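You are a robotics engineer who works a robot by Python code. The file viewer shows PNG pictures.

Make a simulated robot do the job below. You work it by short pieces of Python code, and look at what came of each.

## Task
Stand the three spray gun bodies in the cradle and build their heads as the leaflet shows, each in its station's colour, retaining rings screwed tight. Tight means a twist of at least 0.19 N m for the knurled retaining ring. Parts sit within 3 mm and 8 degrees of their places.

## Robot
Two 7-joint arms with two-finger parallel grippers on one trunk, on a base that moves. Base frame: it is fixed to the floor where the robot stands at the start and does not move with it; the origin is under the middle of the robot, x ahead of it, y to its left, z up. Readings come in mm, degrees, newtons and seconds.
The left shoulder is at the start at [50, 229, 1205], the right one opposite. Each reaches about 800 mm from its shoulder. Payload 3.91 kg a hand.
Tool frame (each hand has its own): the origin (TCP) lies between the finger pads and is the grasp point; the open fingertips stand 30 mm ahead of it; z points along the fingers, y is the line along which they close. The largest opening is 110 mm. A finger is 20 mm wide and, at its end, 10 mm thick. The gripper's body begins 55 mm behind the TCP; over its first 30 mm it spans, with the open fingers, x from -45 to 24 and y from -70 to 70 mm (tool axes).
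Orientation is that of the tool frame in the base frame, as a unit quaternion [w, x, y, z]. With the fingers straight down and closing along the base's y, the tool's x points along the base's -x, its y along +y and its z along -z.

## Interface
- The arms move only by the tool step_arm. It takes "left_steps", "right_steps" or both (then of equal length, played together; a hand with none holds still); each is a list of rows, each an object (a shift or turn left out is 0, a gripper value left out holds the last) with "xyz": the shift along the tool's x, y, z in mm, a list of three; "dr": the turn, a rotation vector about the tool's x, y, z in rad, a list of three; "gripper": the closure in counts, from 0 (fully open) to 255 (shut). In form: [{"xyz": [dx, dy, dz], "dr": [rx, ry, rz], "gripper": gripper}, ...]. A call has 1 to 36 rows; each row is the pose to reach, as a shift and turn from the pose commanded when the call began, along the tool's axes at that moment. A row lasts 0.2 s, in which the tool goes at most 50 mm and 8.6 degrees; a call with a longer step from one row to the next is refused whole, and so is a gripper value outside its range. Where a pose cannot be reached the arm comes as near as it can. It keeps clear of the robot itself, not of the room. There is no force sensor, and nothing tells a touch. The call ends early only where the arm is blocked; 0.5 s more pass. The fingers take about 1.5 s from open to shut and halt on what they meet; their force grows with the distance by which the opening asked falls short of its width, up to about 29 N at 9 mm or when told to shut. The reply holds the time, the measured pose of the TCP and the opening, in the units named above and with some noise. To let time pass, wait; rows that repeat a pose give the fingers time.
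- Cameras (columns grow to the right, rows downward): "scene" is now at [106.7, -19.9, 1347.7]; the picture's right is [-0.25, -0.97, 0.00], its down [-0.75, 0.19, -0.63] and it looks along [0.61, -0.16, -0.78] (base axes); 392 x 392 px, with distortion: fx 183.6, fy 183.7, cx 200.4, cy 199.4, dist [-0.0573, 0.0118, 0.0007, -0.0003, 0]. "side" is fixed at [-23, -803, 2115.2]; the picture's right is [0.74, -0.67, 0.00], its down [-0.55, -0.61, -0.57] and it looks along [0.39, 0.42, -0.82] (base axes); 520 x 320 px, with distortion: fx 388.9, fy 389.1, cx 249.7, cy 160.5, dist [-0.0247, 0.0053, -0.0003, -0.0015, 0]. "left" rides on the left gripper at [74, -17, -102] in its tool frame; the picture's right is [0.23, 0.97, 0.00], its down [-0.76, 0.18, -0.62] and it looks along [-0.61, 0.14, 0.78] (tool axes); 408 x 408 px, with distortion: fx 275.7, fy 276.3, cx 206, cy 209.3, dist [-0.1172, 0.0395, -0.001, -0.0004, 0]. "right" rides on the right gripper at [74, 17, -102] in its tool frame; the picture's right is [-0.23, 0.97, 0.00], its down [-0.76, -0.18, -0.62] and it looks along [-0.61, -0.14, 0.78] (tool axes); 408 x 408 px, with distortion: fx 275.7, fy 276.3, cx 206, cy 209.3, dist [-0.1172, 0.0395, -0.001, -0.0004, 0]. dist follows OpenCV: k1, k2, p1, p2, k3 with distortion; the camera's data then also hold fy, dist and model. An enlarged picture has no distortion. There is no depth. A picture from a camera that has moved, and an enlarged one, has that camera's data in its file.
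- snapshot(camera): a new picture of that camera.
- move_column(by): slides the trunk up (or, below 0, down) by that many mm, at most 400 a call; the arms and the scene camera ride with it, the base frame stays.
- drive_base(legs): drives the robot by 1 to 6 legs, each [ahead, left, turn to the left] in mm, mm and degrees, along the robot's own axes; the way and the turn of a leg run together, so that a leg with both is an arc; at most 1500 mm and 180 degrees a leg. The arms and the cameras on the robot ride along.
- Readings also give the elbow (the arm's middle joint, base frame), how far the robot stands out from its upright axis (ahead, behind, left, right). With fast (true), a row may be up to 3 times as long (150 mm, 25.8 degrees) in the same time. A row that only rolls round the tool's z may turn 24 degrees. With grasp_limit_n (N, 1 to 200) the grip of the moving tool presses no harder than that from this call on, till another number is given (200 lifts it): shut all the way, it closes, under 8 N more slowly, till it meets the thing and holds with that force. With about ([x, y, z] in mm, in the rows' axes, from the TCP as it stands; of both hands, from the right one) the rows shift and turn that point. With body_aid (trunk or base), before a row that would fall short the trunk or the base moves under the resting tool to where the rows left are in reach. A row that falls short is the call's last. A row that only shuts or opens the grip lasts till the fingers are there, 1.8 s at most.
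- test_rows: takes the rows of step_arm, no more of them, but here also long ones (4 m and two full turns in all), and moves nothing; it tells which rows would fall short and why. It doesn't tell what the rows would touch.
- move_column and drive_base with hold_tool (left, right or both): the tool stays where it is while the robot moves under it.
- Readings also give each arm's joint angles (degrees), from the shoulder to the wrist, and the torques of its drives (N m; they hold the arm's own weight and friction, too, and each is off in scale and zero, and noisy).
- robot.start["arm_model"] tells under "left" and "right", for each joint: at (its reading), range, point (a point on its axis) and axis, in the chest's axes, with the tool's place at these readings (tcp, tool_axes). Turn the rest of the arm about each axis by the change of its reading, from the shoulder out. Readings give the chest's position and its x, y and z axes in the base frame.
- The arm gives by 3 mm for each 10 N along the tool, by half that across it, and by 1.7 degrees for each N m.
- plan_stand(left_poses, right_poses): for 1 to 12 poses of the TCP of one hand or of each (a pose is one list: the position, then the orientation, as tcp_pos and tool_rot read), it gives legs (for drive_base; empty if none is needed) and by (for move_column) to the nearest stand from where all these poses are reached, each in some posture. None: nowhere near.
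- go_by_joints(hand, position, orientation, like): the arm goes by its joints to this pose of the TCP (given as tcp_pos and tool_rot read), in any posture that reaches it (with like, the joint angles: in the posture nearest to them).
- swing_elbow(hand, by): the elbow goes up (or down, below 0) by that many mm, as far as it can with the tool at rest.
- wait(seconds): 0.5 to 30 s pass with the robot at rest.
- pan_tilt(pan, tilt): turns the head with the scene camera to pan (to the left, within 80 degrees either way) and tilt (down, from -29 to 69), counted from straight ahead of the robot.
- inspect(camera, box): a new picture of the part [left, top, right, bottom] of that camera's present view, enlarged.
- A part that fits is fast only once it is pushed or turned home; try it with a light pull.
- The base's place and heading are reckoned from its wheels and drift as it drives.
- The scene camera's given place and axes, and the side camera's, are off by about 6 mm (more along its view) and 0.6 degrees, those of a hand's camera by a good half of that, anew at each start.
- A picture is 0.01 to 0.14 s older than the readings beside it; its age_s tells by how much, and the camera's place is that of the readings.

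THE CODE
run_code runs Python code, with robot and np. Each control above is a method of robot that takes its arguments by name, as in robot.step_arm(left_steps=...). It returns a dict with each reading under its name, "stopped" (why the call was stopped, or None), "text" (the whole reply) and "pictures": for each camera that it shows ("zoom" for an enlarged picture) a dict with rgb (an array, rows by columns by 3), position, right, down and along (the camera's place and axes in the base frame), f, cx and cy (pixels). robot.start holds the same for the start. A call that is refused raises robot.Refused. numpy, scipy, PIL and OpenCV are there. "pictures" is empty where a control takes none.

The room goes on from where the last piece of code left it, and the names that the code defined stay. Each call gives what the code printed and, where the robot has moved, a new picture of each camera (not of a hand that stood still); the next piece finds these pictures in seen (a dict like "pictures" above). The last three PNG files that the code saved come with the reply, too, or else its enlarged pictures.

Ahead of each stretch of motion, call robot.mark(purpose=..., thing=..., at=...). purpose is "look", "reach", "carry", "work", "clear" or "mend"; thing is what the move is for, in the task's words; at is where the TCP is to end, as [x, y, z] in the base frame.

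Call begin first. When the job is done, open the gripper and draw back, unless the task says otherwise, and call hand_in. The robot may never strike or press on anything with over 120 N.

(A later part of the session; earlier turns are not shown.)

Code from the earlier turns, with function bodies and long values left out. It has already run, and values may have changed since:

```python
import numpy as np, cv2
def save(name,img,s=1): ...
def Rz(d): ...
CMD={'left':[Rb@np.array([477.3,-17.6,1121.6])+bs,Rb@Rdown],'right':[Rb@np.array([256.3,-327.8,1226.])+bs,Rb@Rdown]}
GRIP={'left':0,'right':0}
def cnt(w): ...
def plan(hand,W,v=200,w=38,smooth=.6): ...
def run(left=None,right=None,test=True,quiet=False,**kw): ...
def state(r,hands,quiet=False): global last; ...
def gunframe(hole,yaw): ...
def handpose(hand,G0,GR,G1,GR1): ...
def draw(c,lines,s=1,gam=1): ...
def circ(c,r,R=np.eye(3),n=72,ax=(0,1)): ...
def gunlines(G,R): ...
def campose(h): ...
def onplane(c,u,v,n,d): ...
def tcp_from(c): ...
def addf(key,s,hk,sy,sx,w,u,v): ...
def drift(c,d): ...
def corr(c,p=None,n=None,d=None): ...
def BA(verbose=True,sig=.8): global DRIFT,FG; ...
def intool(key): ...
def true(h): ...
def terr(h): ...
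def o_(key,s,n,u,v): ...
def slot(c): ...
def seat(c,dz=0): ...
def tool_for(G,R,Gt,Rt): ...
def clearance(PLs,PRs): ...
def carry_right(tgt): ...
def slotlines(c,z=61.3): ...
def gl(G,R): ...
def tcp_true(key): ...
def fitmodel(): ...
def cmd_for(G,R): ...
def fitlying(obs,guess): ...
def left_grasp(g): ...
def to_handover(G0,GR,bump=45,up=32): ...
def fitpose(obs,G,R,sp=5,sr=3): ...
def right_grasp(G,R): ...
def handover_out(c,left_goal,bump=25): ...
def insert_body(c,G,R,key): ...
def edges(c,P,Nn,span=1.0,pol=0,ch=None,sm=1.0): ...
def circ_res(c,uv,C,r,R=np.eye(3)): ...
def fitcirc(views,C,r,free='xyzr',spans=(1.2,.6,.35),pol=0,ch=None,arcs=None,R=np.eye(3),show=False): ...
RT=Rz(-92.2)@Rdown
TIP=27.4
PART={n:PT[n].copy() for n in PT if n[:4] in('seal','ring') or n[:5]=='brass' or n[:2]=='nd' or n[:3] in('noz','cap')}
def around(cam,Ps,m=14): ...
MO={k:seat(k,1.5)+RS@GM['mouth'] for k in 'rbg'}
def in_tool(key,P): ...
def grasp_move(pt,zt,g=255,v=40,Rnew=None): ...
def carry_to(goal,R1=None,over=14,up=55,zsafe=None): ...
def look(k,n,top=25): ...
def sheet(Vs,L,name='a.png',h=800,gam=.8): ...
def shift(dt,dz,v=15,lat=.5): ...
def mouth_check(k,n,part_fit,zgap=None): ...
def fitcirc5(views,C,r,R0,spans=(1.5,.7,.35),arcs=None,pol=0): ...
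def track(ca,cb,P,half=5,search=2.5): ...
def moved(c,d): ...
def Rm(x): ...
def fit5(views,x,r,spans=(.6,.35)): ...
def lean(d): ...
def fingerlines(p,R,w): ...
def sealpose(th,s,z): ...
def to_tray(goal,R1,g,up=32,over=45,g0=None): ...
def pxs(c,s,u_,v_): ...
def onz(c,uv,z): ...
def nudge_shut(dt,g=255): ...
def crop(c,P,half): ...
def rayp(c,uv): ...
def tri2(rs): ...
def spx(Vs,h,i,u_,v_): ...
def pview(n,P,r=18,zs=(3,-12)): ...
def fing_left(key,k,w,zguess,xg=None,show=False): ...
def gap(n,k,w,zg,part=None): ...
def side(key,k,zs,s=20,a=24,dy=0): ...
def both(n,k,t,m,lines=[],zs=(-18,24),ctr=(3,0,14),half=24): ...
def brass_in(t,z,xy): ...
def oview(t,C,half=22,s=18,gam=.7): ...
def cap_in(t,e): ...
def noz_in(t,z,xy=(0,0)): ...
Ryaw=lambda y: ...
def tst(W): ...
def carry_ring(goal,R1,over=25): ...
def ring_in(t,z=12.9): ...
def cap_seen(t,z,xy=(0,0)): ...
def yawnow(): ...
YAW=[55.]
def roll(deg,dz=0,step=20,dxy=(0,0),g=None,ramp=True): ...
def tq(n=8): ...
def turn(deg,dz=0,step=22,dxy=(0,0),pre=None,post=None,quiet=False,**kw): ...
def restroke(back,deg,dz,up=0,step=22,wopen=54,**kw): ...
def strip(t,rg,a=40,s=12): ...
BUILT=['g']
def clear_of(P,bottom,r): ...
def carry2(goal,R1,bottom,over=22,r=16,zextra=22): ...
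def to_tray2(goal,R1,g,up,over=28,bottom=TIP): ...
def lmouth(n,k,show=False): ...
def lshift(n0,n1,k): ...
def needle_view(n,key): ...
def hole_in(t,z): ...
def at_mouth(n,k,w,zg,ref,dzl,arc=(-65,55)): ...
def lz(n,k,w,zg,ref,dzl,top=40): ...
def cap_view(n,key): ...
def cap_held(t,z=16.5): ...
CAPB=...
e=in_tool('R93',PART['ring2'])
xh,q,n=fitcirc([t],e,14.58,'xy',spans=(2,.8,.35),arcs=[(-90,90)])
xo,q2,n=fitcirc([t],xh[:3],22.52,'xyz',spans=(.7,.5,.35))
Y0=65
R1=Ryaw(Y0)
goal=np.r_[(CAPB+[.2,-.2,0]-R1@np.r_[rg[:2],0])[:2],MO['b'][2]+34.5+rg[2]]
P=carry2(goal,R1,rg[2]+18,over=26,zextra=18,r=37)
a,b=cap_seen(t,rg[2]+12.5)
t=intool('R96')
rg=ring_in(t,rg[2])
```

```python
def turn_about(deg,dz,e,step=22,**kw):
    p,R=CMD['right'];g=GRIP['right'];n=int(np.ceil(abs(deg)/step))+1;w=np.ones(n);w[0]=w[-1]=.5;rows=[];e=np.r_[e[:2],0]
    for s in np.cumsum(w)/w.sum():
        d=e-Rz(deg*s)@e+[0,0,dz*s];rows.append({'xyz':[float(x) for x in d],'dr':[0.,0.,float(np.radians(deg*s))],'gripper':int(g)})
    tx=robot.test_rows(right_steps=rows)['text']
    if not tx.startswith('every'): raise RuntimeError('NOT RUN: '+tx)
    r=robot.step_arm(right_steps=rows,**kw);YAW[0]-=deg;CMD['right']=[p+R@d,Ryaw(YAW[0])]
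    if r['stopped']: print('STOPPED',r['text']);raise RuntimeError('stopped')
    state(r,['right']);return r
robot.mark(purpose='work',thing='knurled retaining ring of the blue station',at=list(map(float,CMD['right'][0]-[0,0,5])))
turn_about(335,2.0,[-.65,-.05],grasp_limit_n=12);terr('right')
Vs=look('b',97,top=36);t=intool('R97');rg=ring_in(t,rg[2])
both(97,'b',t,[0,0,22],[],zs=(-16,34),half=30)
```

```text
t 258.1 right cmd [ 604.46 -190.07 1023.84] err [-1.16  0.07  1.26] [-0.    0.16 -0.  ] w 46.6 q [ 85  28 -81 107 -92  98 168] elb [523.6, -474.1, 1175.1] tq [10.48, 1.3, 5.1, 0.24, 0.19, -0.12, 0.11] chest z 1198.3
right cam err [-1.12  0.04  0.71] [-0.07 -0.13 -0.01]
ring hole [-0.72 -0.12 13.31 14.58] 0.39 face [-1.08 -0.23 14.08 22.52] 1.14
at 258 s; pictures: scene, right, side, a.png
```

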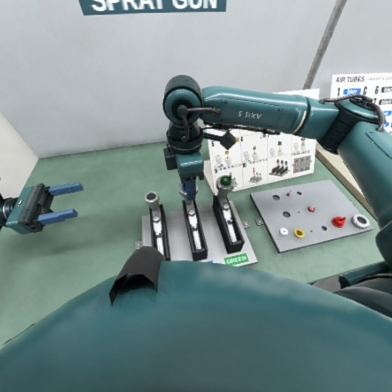

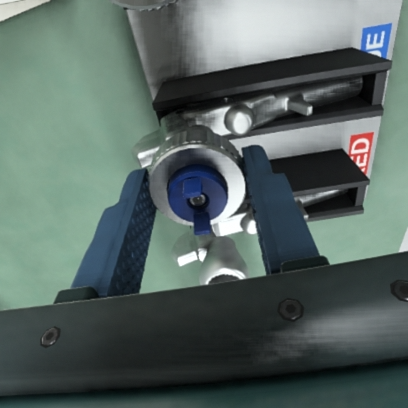

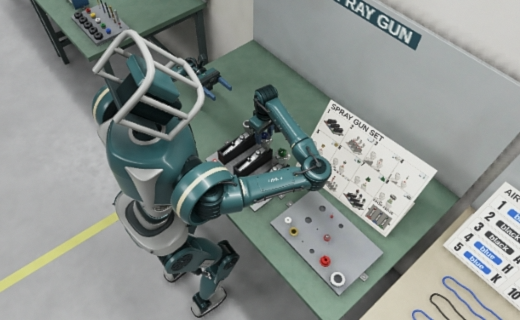

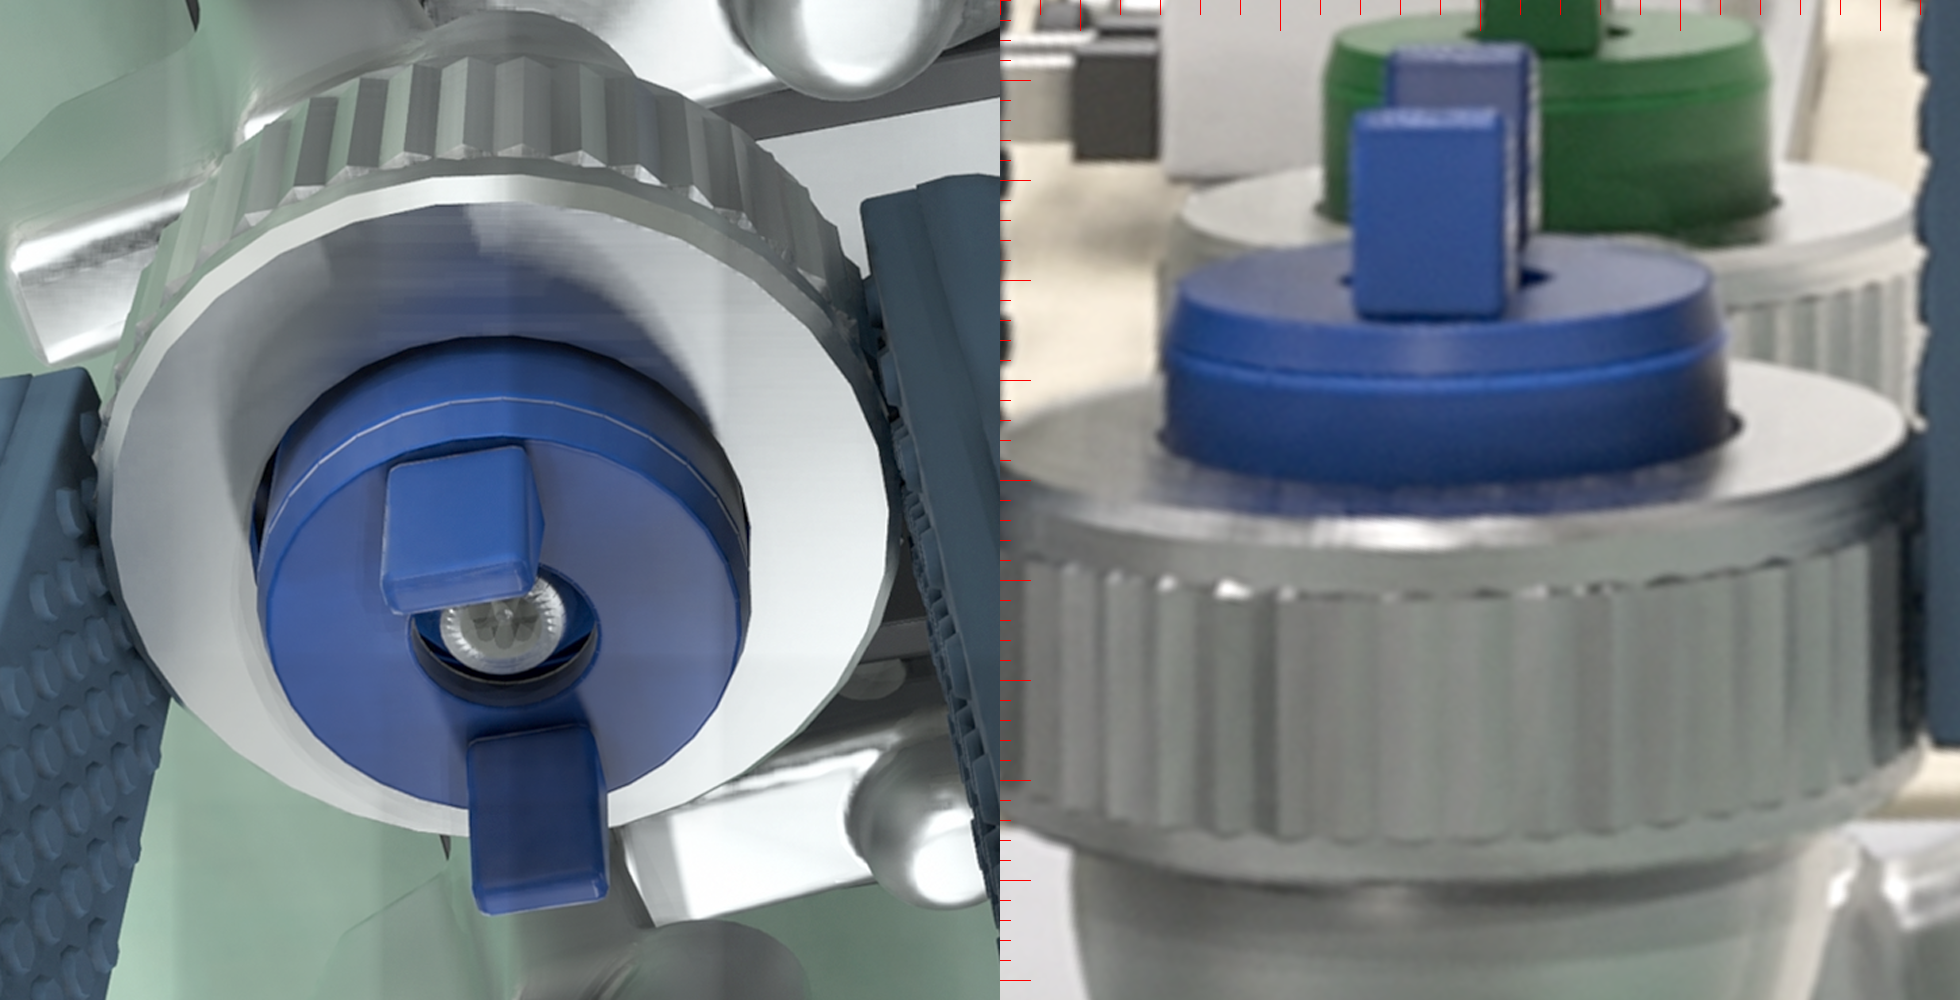

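```python
def restroke(back,deg,dz,up=0,step=22,wopen=54,dxy=(0,0),**kw):
    """open, wind back, shut, and turn on clockwise"""
    p,R=CMD['right'];rows=[];d=R.T@np.r_[dxy,0]
    row=lambda s,z,a,g:{'xyz':[float(d[0]*s),float(d[1]*s),float(z)],'dr':[0.,0.,float(np.radians(a))],'gripper':int(round(g))}
    def fr(d_,st):
        ramp=abs(d_)>2*st;n=int(np.ceil(abs(d_)/st))+(1 if ramp else 0);w=np.ones(n)
        if ramp: w[0]=w[-1]=.5
        return np.cumsum(w)/w.sum()
    go=cnt(wopen);rows.append(row(0,0,0,go))
    rows+=[row(s,-up*s,-back*s,go) for s in fr(back,23.8)]
    rows.append(row(1,-up,-back,255))
    rows+=[row(1,-up+dz*s,-back+deg*s,255) for s in fr(deg,step)]
    r=robot.step_arm(right_steps=rows,**kw)
    YAW[0]-=deg-back;CMD['right']=[p+np.r_[dxy,up-dz],Ryaw(YAW[0])];GRIP['right']=255
    if r['stopped']: print('STOPPED',r['text']);raise RuntimeError('stopped')
    state(r,['right']);return r
restroke(334,334,1.7,up=.5,dxy=(0,.2))
Vs=look('b',98,top=36);t=intool('R98');rg=ring_in(t,13.5)
im1=side('L98','b',(-16,34))
assert last['right_joint torques'][6]<.3 and np.linalg.norm(rg[:2])<1.8
restroke(334,334,1.6,up=.2)
Vs=look('b',99,top=36);t=intool('R99');rg=ring_in(t,13.5)
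both(99,'b',t,[0,0,22],[],zs=(-16,34),half=30);save('b.png',im1)
```

```text
t 266.7 right cmd [ 604.46 -189.87 1022.64] err [-0.86 -0.73  0.16] [ 0.16 -0.49 -0.16] w 46.4 q [ 84  28 -81 107 -93  97 168] elb [523.3, -477.7, 1177.0] tq [11.6, 1.28, 5.96, 0.16, -0.05, -0.06, 0.09] chest z 1200.1
ring hole [ 1.27 -0.25 13.1  14.58] 0.32 face [ 1.27 -0.16 13.01 22.52] 0.64
t 275.1 right cmd [ 604.46 -189.87 1021.24] err [-0.16 -0.33  0.56] [-0.08 -0.24 -0.16] w 45.9 q [ 83  28 -81 107 -94  97 168] elb [521.1, -476.9, 1174.3] tq [11.54, 0.56, 5.78, 0.05, 0.08, 0.13, 0.09] chest z 1204.1
ring hole [ 1.08 -0.2  13.03 14.58] 0.37 face [ 1.13 -0.14 12.81 22.52] 0.53
at 275 s; pictures: scene, right, side, a.png, b.png
```

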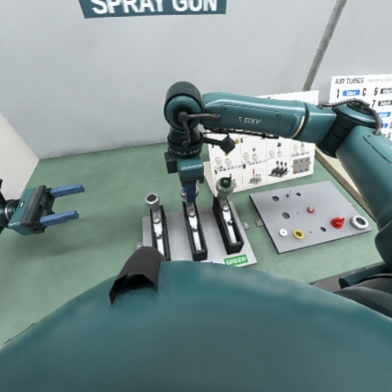

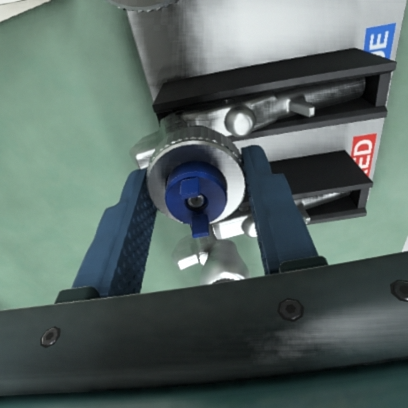

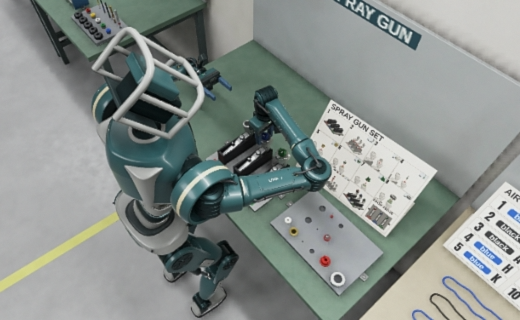

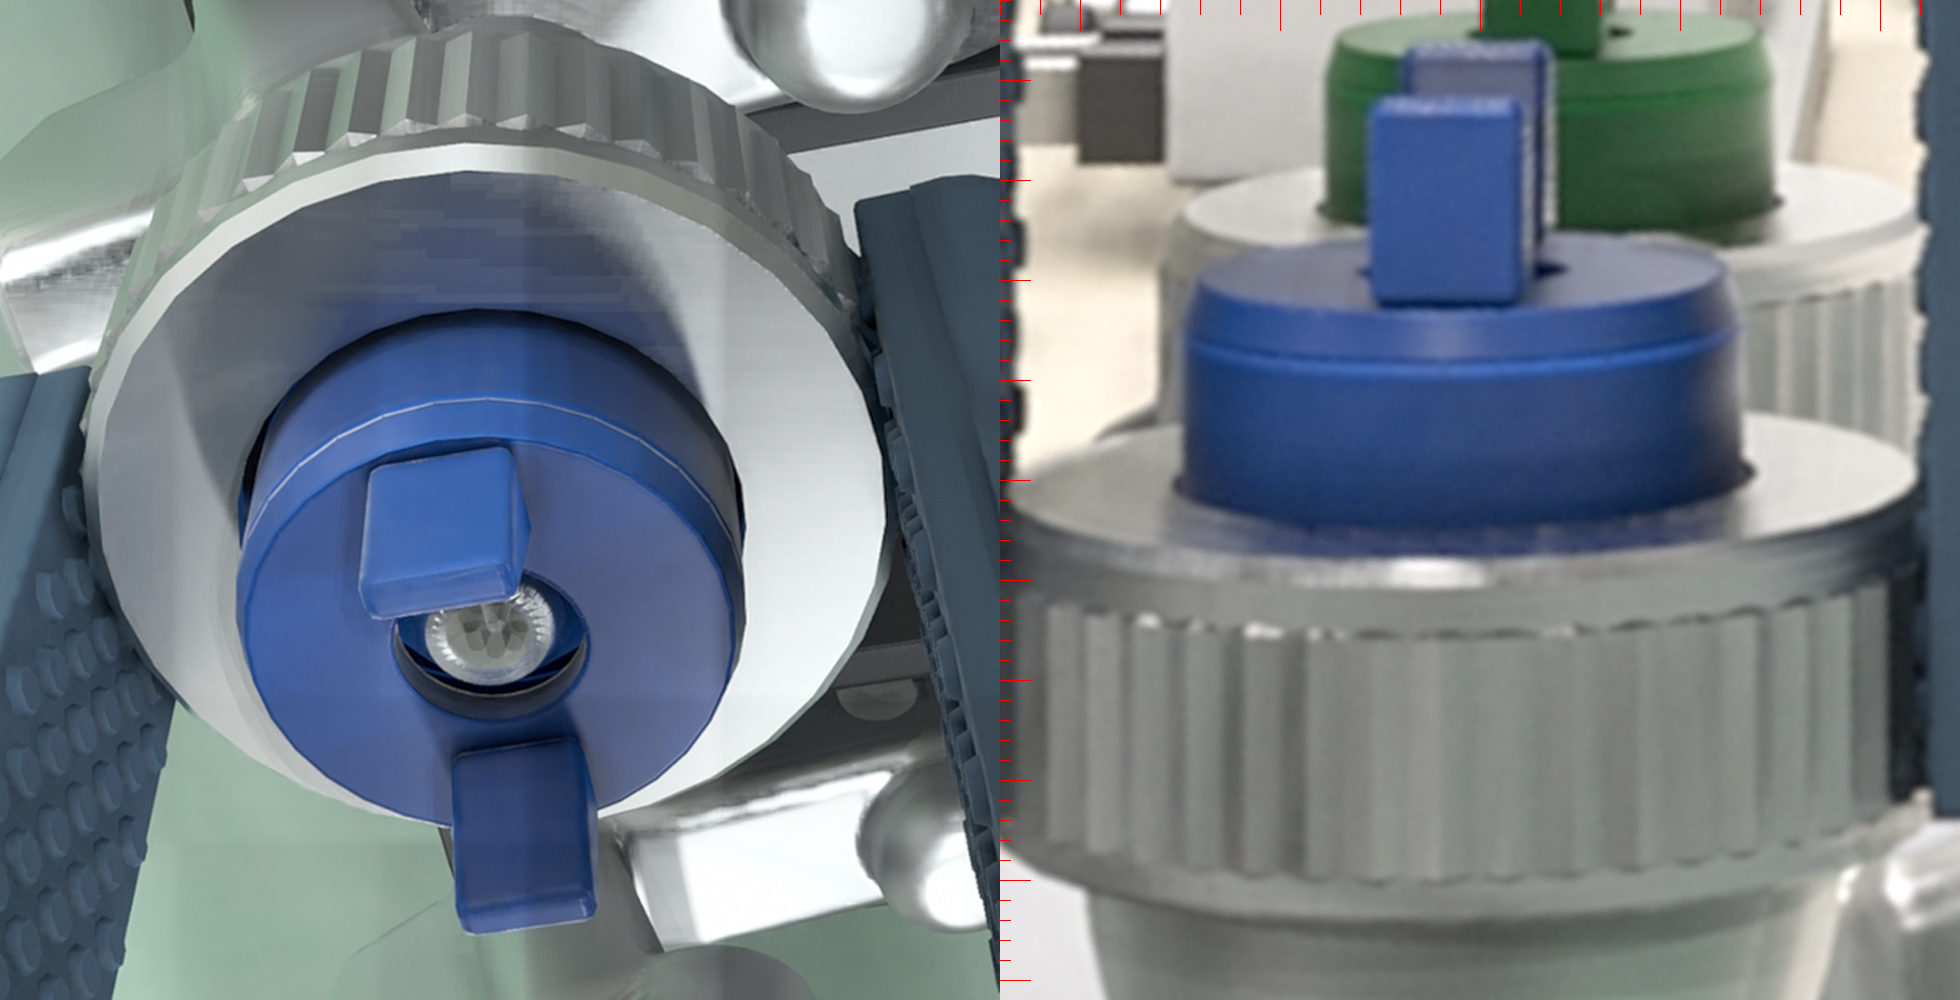

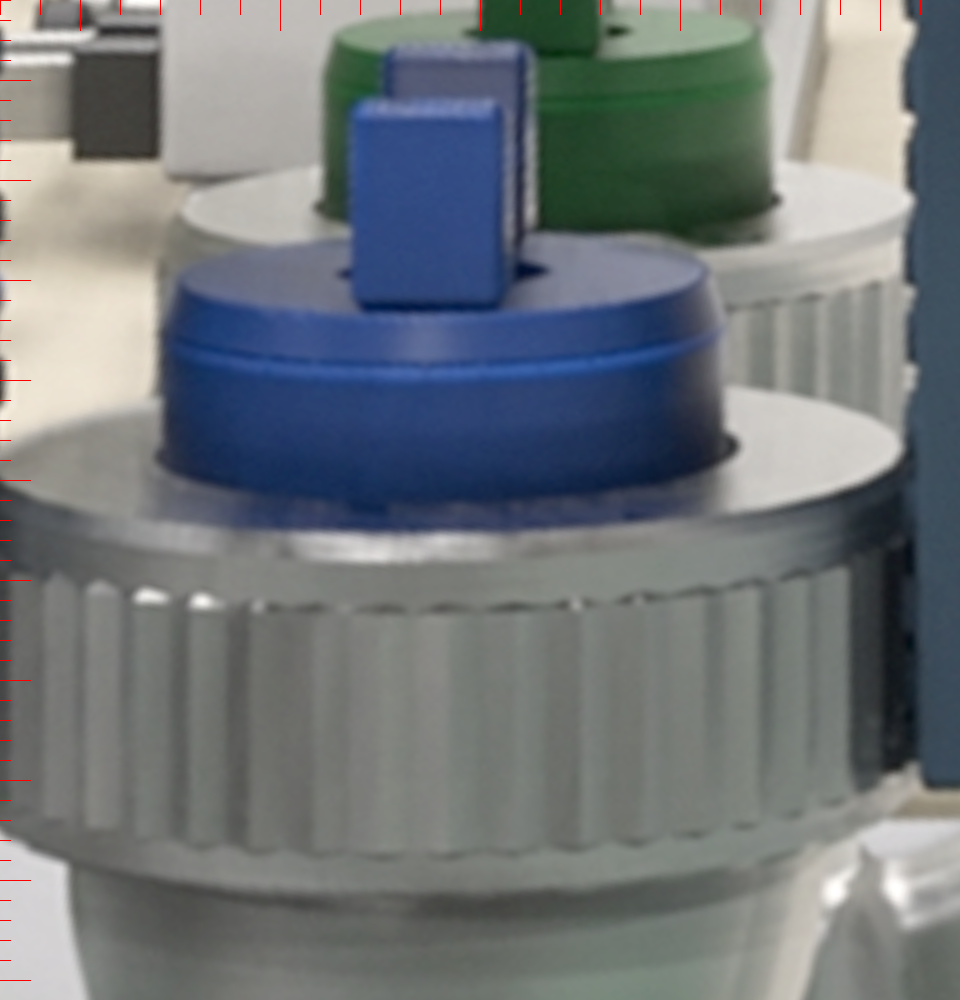

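```python
print(YAW)
restroke(280,102.2,.5,up=0,step=14,dxy=(-.3,-.7),grasp_limit_n=22);terr('right')
Vs=look('b',100,top=36);t=intool('R100');rg=ring_in(t,13.5)
both(100,'b',t,[0,0,22],[],zs=(-16,34),half=30);print(YAW)
```

```text
[-270]
t 281.3 right cmd [ 604.16 -190.57 1020.74] err [-0.56  0.87  0.36] [ 0.16 -0.17  0.42] w 46.4 q [ 84  28 -83 107 -94  96 -10] elb [520.5, -478.0, 1182.6] tq [10.93, 1.6, 5.59, 0.69, 0.4, 0.04, 0.38] chest z 1207.9
right cam err [-1.14  0.33 -0.4 ] [ 0.11 -0.06  0.41]
ring hole [-0.89 -0.09 13.51 14.58] 0.4 face [-0.27  0.05 12.21 22.52] 0.74
[-92.19999999999999]
at 281 s; pictures: scene, right, side, a.png
```

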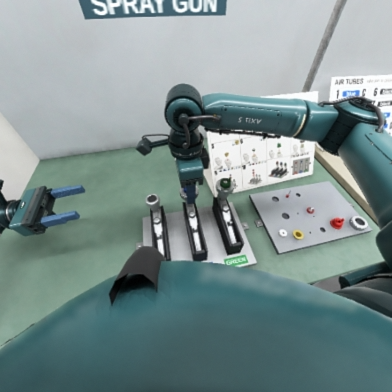

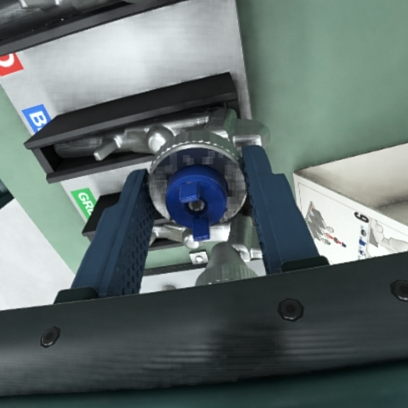

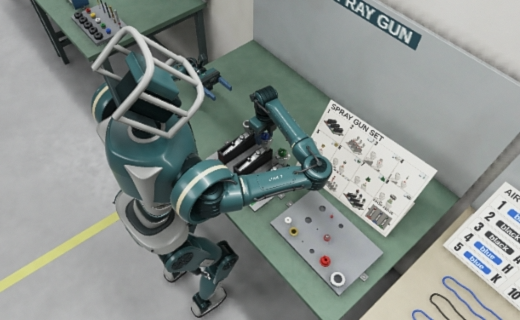

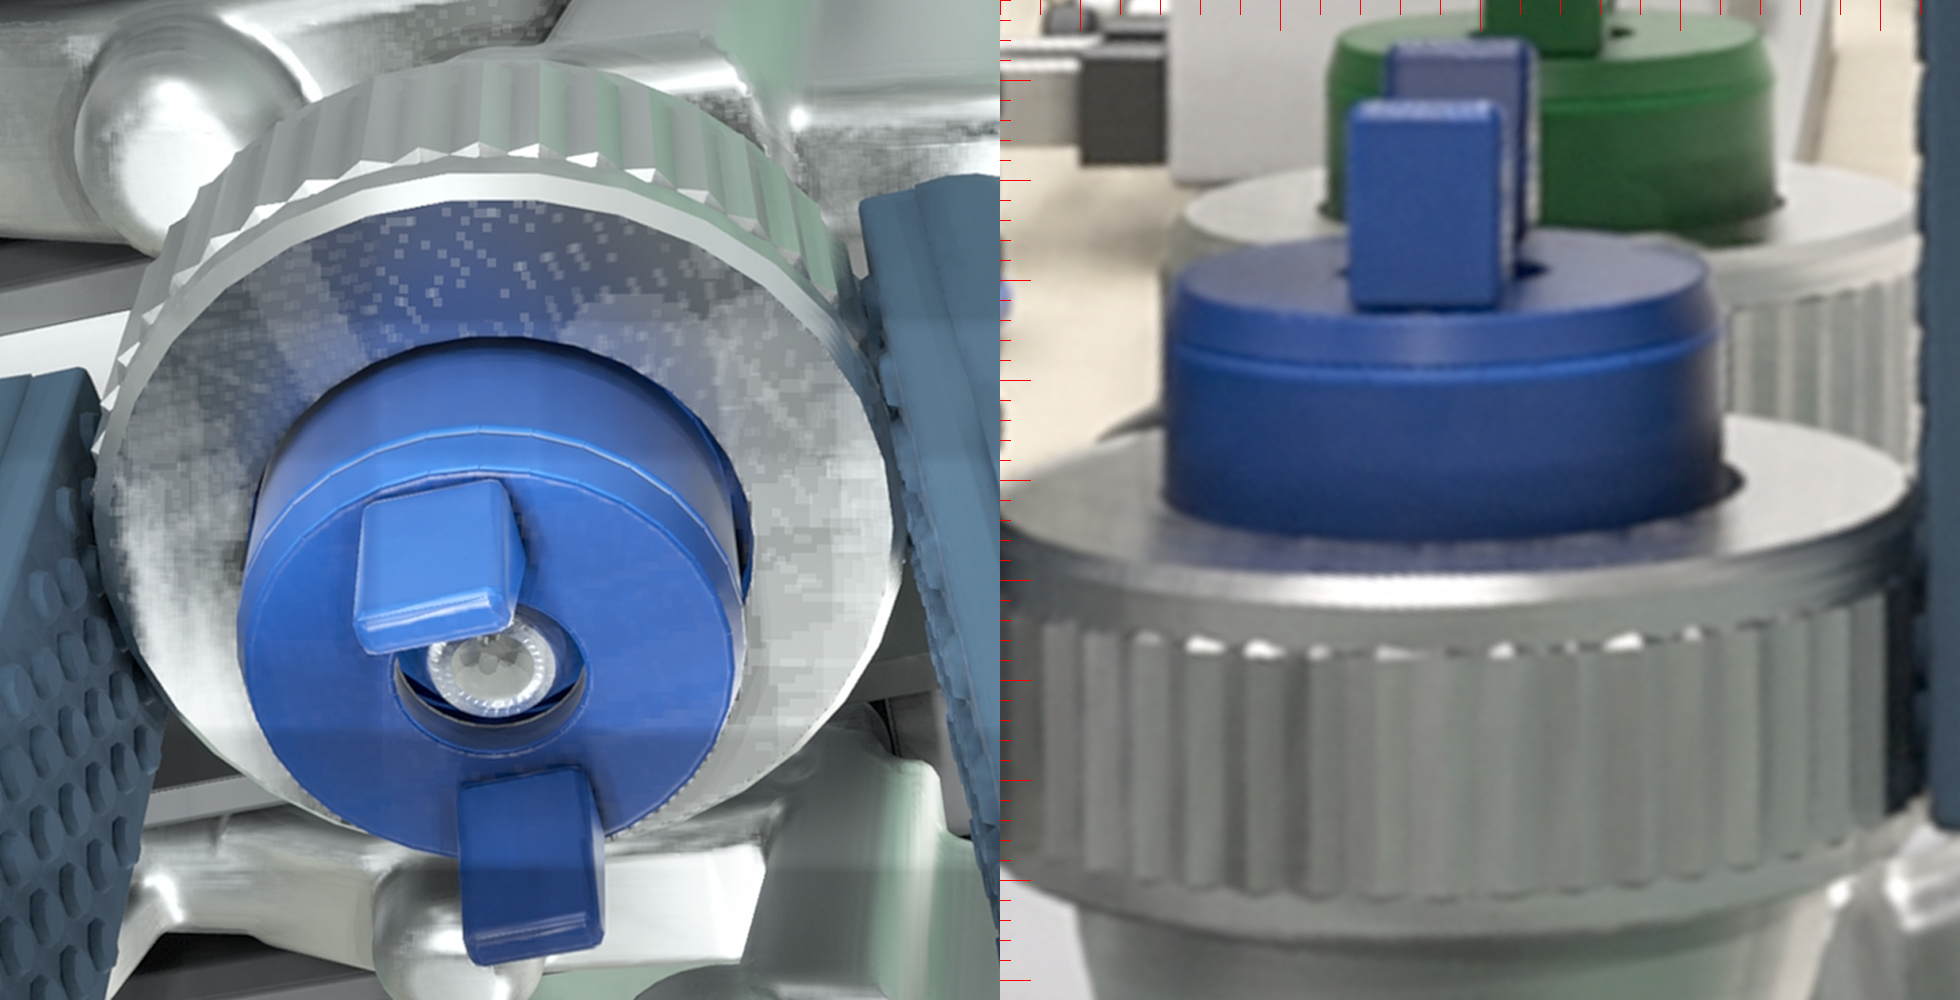

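```python
p,R=CMD['right']
robot.mark(purpose='clear',thing='knurled retaining ring of the blue station',at=list(map(float,p+[0,0,44])))
run(right=[(p,R,cnt(58))],quiet=True,grasp_limit_n=200)
Vs=look('b',101,top=36);t=intool('R101');both(101,'b',t,[0,0,22],[],zs=(-16,34),half=30)
goal=PART['seal1']+[0,0,11+TIP]+[1,1.5,0]
robot.mark(purpose='reach',thing='white seal',at=list(map(float,goal-[0,0,16])))
P=to_tray2(goal,RT,cnt(36),up=44,over=28);print(len(P));BUILT.append('b')
run(right=P);terr('right')
t=pview(102,PART['seal1'],r=16,zs=(2,-11));e=in_tool('R102',PART['seal1']);print(e)
x,q,n=fitcirc([t],e,11.5,'xy',spans=(1.5,.7,.35));x,q,n=fitcirc([t],x[:3],11.5,'xyz',spans=(.5,.35));print(x,q,n)
sheet([t,t],([],[circ(x[:3],11.5)]),'b.png',h=600)
```

```text
clearance over built heads [18.3]
15
t 285.2 right cmd [ 485.41 -442.42  914.66] err [-1.71 -0.48 -0.86] [ 0.24 -0.41 -0.07] w 36.2 q [  63   84  -86  133 -108   75  -37] elb [285.1, -656.2, 1183.4] tq [4.71, 4.44, 4.28, 1.41, 0.01, -0.06, 0.08] chest z 1207.9
right cam err [-1.28 -0.85 -2.28] [ 0.21 -0.13 -0.13]
[-0.78  0.23 36.12]
[-0.31  0.51 36.53 11.5 ] 0.16592889722896814 120
at 285 s; pictures: scene, right, side, a.png, b.png
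```

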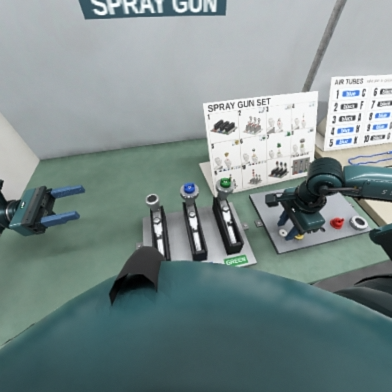

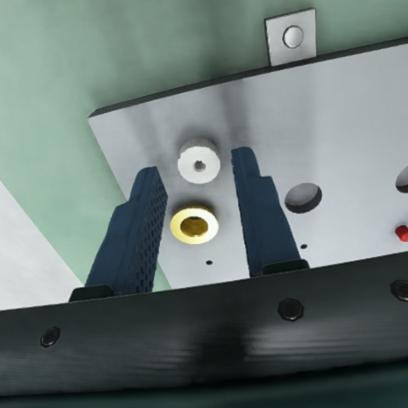

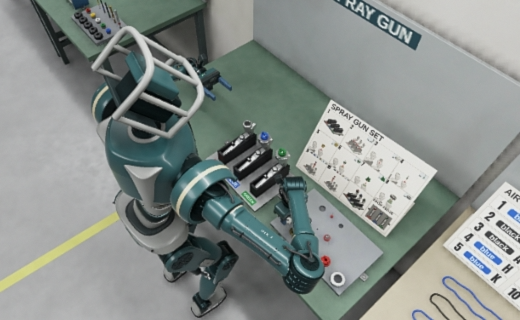

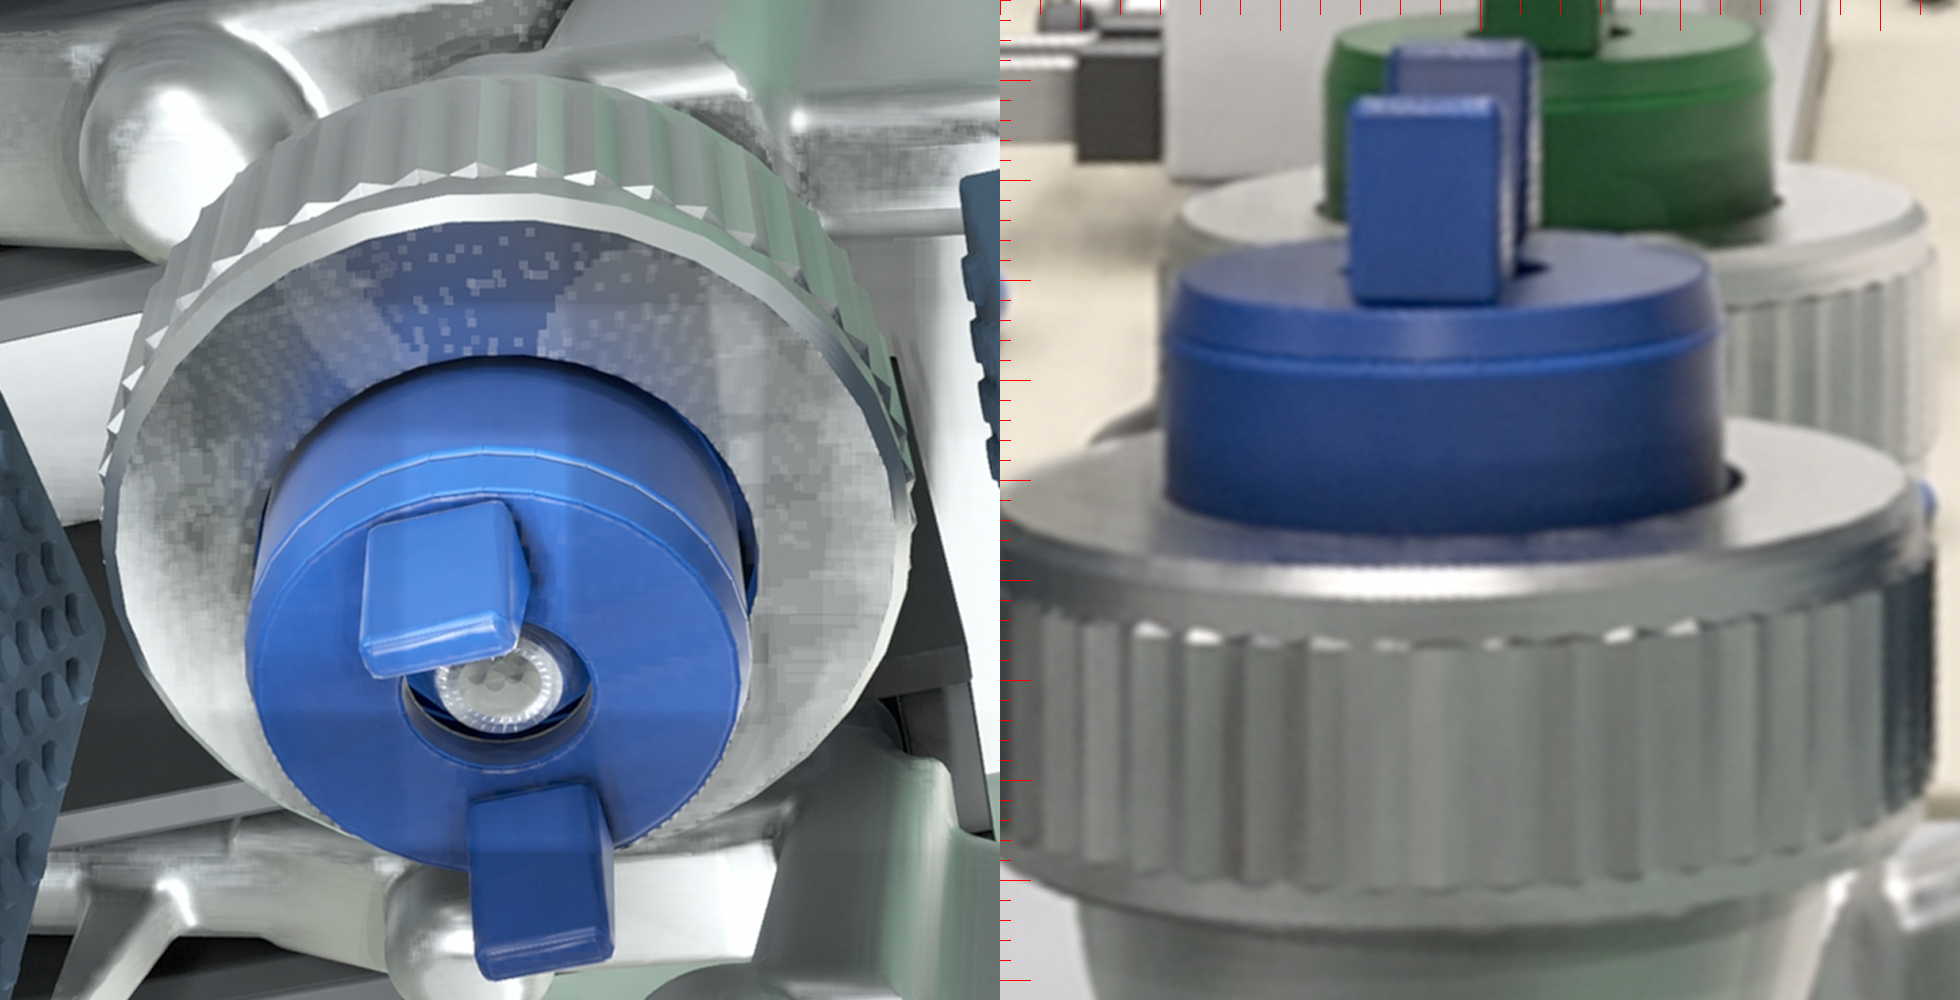

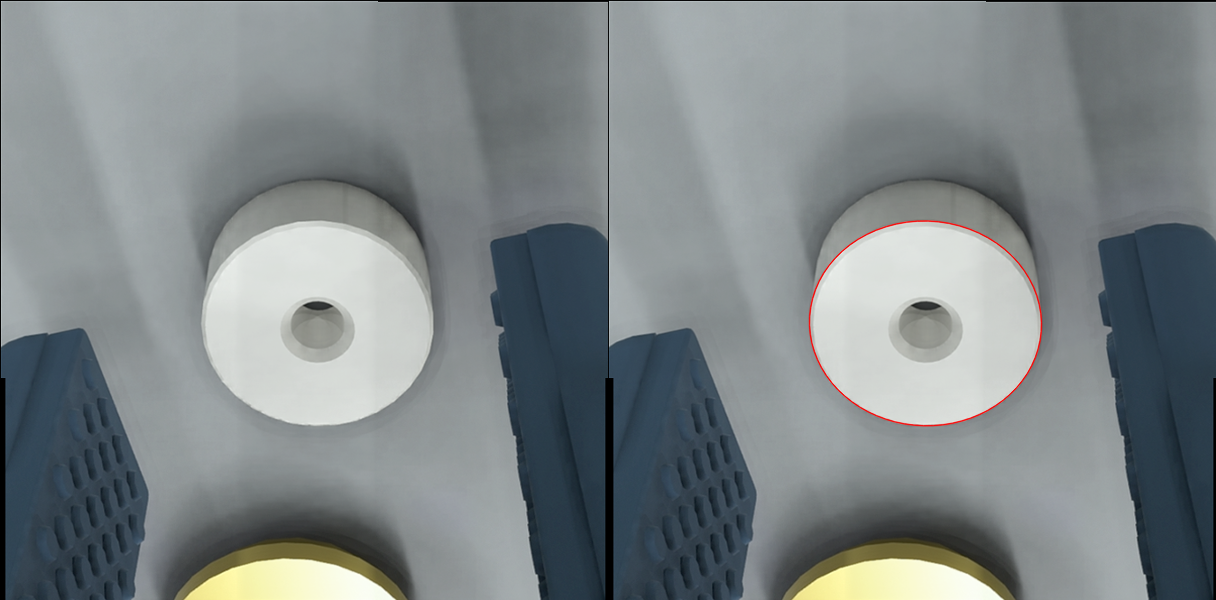

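```python
run(right=grasp_move(x[:3],23.2,v=45));terr('right')
t=pview(103,PART['seal1'],r=16,zs=(2,-11))
sl,q,n=fitcirc([t],[0,0,23.],11.5,'xyz',spans=(1.4,.6,.35));print(sl,q,n)
sheet([t,t],([],[circ(sl[:3],11.5)]),'b.png',h=600)
assert 21<last['right_width']<22.6 and q<.6 and np.linalg.norm(sl[:2])<2
goal=np.r_[(MO['r']+[1.0,.2,0]-RT@np.r_[sl[:2],0])[:2],MO['r'][2]+4.5+sl[2]+9.7]
robot.mark(purpose='carry',thing='white seal',at=list(map(float,np.r_[goal[:2],1026])))
P=carry2(goal,RT,sl[2]+9.7);print(len(P))
run(right=P);terr('right')
t,m=at_mouth(104,'r',22,36,104,1.15)
sl,q,n=fitcirc([t],sl[:3],11.5,'xyz',spans=(.6,.35));print('seal',sl,q,n)
both(104,'r',t,m+[4,0,0],[circ(m,12.3),circ(sl[:3],11.5)],zs=(-18,24),half=20)
```

```text
t 287.0 right cmd [ 485.91 -442.75  901.33] err [-1.21 -0.05 -0.23] [ 0.24 -0.25 -0.07] w 21.8 q [  62   84  -87  132 -110   73  -37] elb [289.5, -654.4, 1181.3] tq [5.11, 5.05, 4.38, 1.4, 0.07, -0.03, 0.04] chest z 1207.9
right cam err [-1.99 -1.04 -0.76] [ 0.19 -0.24 -0.15]
[-0.01 -0.15 24.11 11.5 ] 0.317770808513339 95
clearance over built heads [19.6, 17.6]
19
t 291.1 right cmd [ 607.77  -95.89 1035.34] err [ 0.53 -0.61 -0.54] [-0.   -0.16 -0.07] w 21.8 q [ 88  11 -84  94 -92  96  -5] elb [549.8, -388.7, 1195.3] tq [12.59, 1.14, 5.77, 0.23, -0.01, -0.08, 0.08] chest z 1205.0
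right cam err [-0.47 -1.38 -1.28] [ 0.04  0.04 -0.16]
left shift (array([0., 0.]), 1.0) [36.3 36.5] mouth [-0.38 -0.58 37.7  12.3 ] 0.82 98
seal [-0.08 -0.17 24.22 11.5 ] 0.31762530043430676 95
at 291 s; pictures: scene, right, side, b.png, a.png
```

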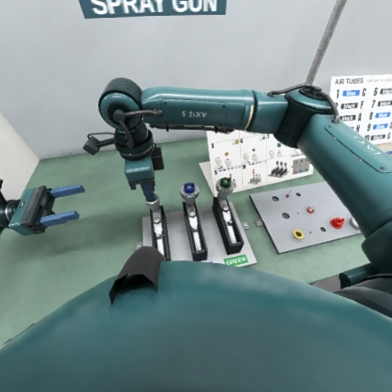

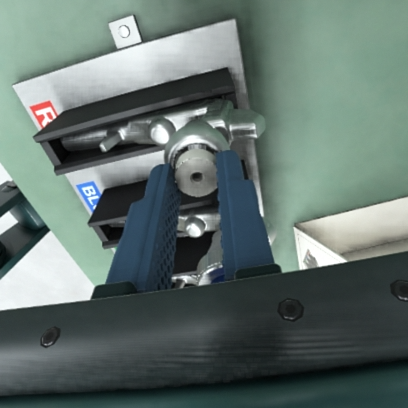

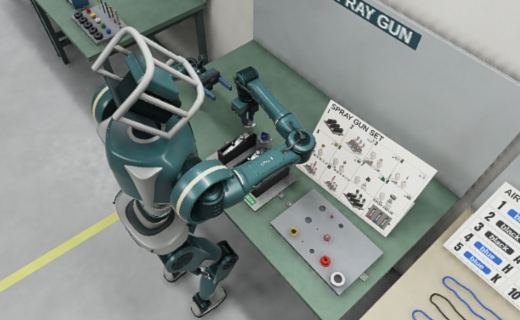

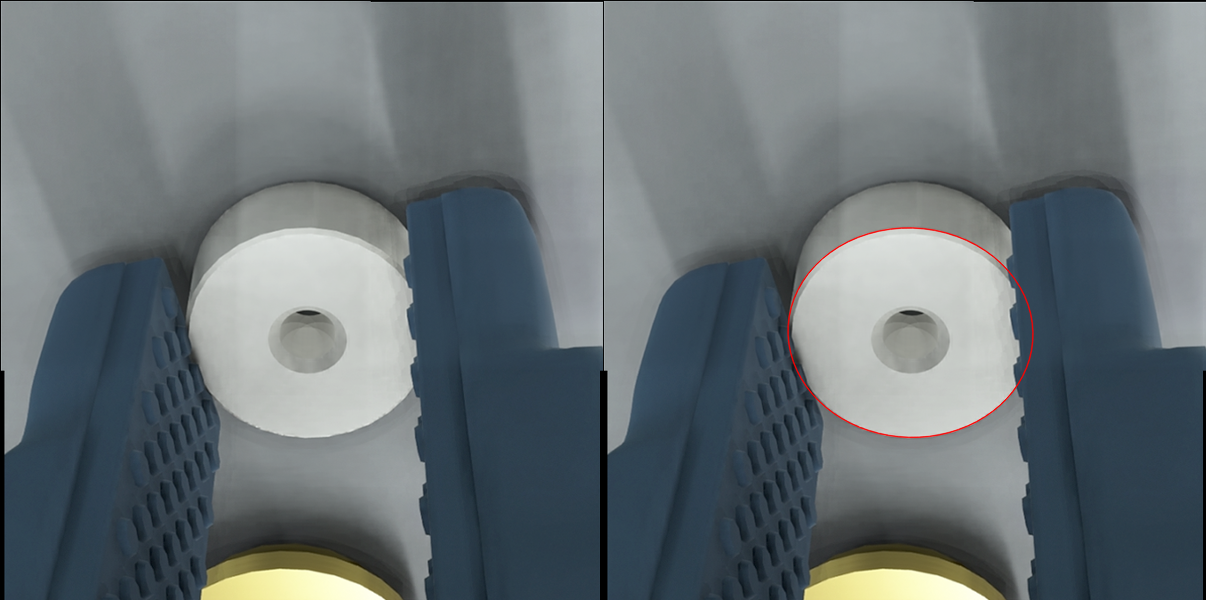

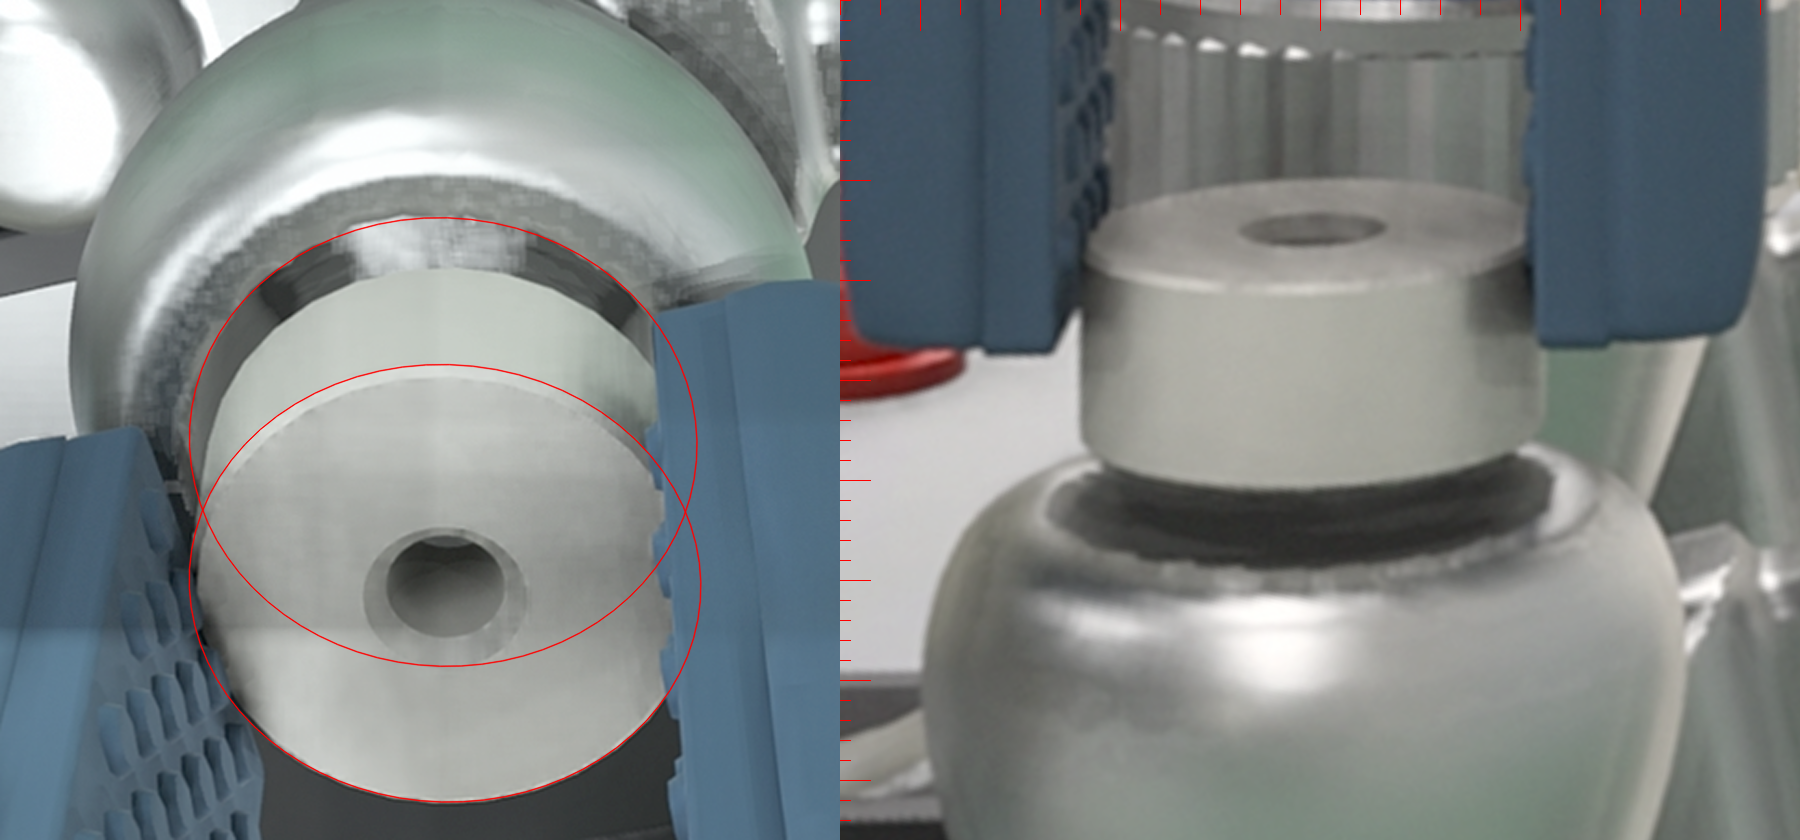

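```python
run(right=shift([-.25,-.4],2.6,v=15,lat=.5));terr('right')
t,m=at_mouth(105,'r',22,33.7,104,1.18,arc=(-65,50))
sl,q,n=fitcirc([t],sl[:3],11.5,'xyz',spans=(.6,.35));print('seal',sl,q,n)
both(105,'r',t,m+[8,0,4],[circ(m,12.3)],zs=(-18,24),half=15)
```

```text
t 291.8 right cmd [ 607.36  -96.12 1032.74] err [-1.86 -0.58  0.26] [ 0.16 -0.17 -0.07] w 21.8 q [ 87  11 -84  95 -92  96  -5] elb [546.8, -389.5, 1192.2] tq [12.33, 0.76, 5.89, 0.18, 0.02, -0.09, 0.06] chest z 1205.0
right cam err [-0.86 -1.43 -0.2 ] [ 0.1  -0.11 -0.21]
left shift (array([ 0.  , -0.05]), 1.0) [34.4 34.7] mouth [ 0.43  0.73 35.93 12.3 ] 0.85 118
seal [-2.21 -0.72 27.15 11.5 ] 0.39988300070057015 101
at 292 s; pictures: scene, side, a.png
```

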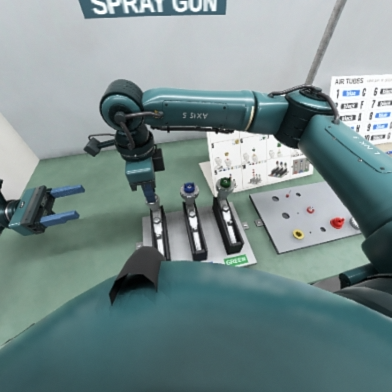

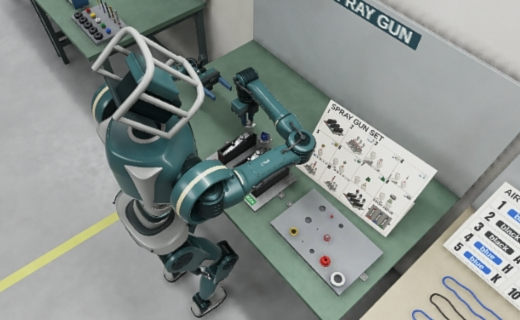

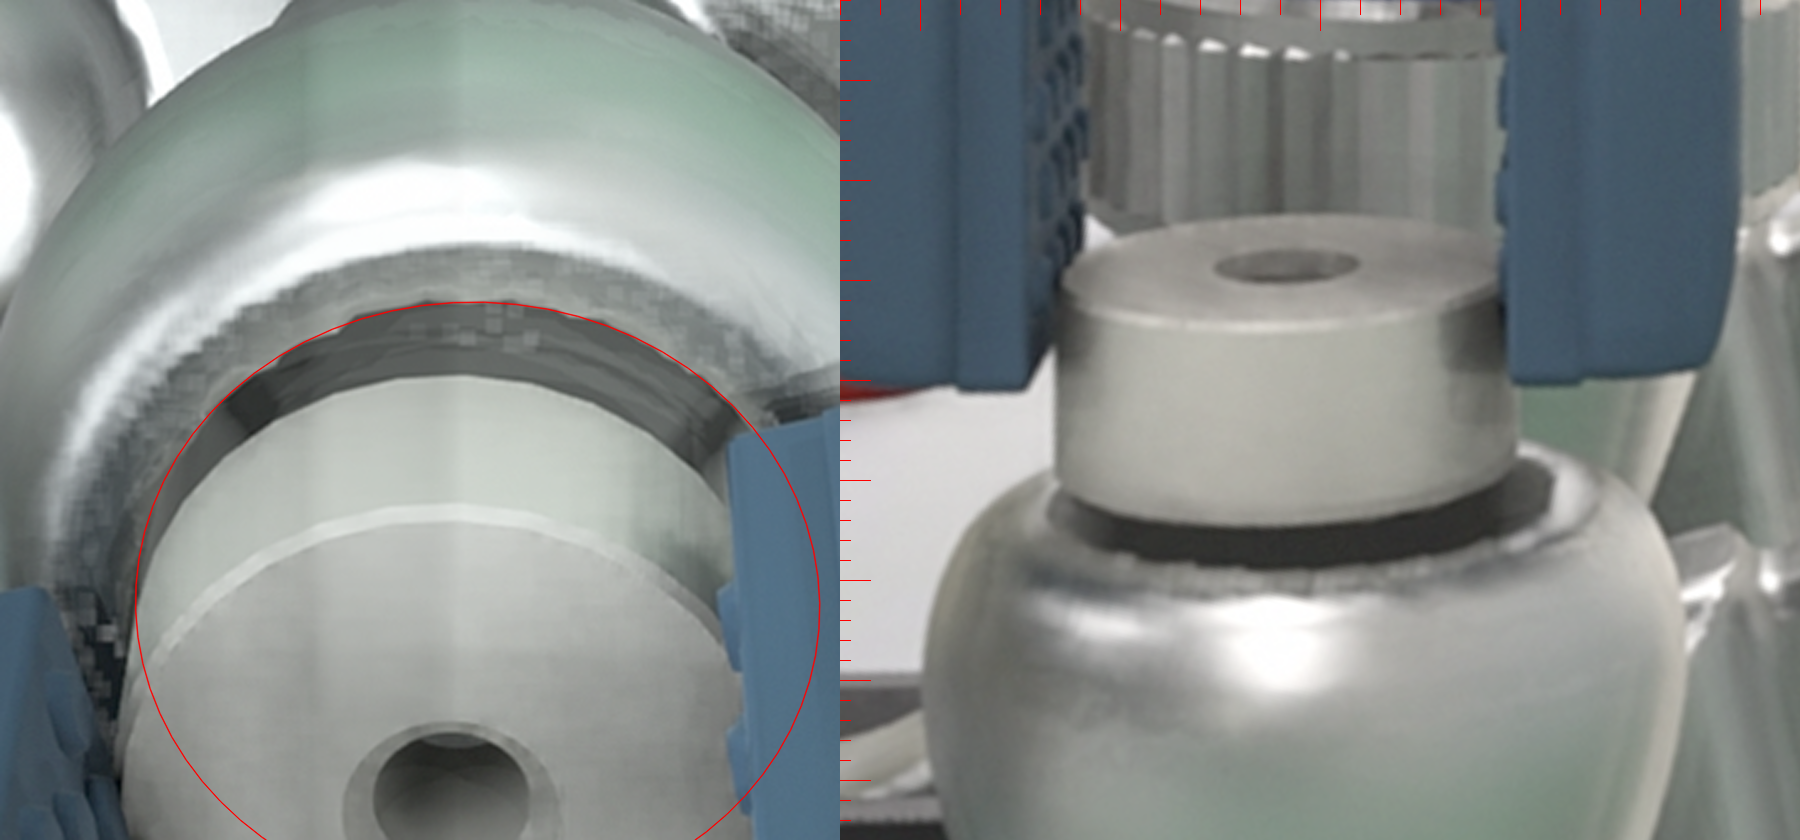

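```python
run(right=shift([.35,.45],4.8,v=10,lat=.2));terr('right')
t,m=at_mouth(106,'r',22,29.8,104,1.18,arc=(-65,50))
sl,q,n=fitcirc([t],[-.08,-.17,24.2],11.5,'xy',spans=(.4,.3));print('seal',sl,q,n)
both(106,'r',t,m+[8,0,4],[circ(sl[:3],11.5)],zs=(-18,24),half=15)
```

```text
t 292.9 right cmd [ 607.83  -95.79 1027.94] err [-0.63 -0.81  0.26] [ 0.08 -0.24 -0.07] w 21.8 q [ 87  11 -84  94 -93  95  -5] elb [551.6, -392.3, 1190.1] tq [12.23, 1.05, 5.55, 0.37, 0.1, -0.09, 0.05] chest z 1205.0
right cam err [-2.67 -0.71 -0.46] [ 0.15 -0.1  -0.08]
left shift (array([-0.05, -0.1 ]), 1.0) [29.5 29.8] mouth [-0.46  0.38 31.08 12.3 ] 1.03 116
seal [-0.06 -0.17 24.2  11.5 ] 0.41824964362342587 99
at 293 s; pictures: scene, right, side, a.png
```

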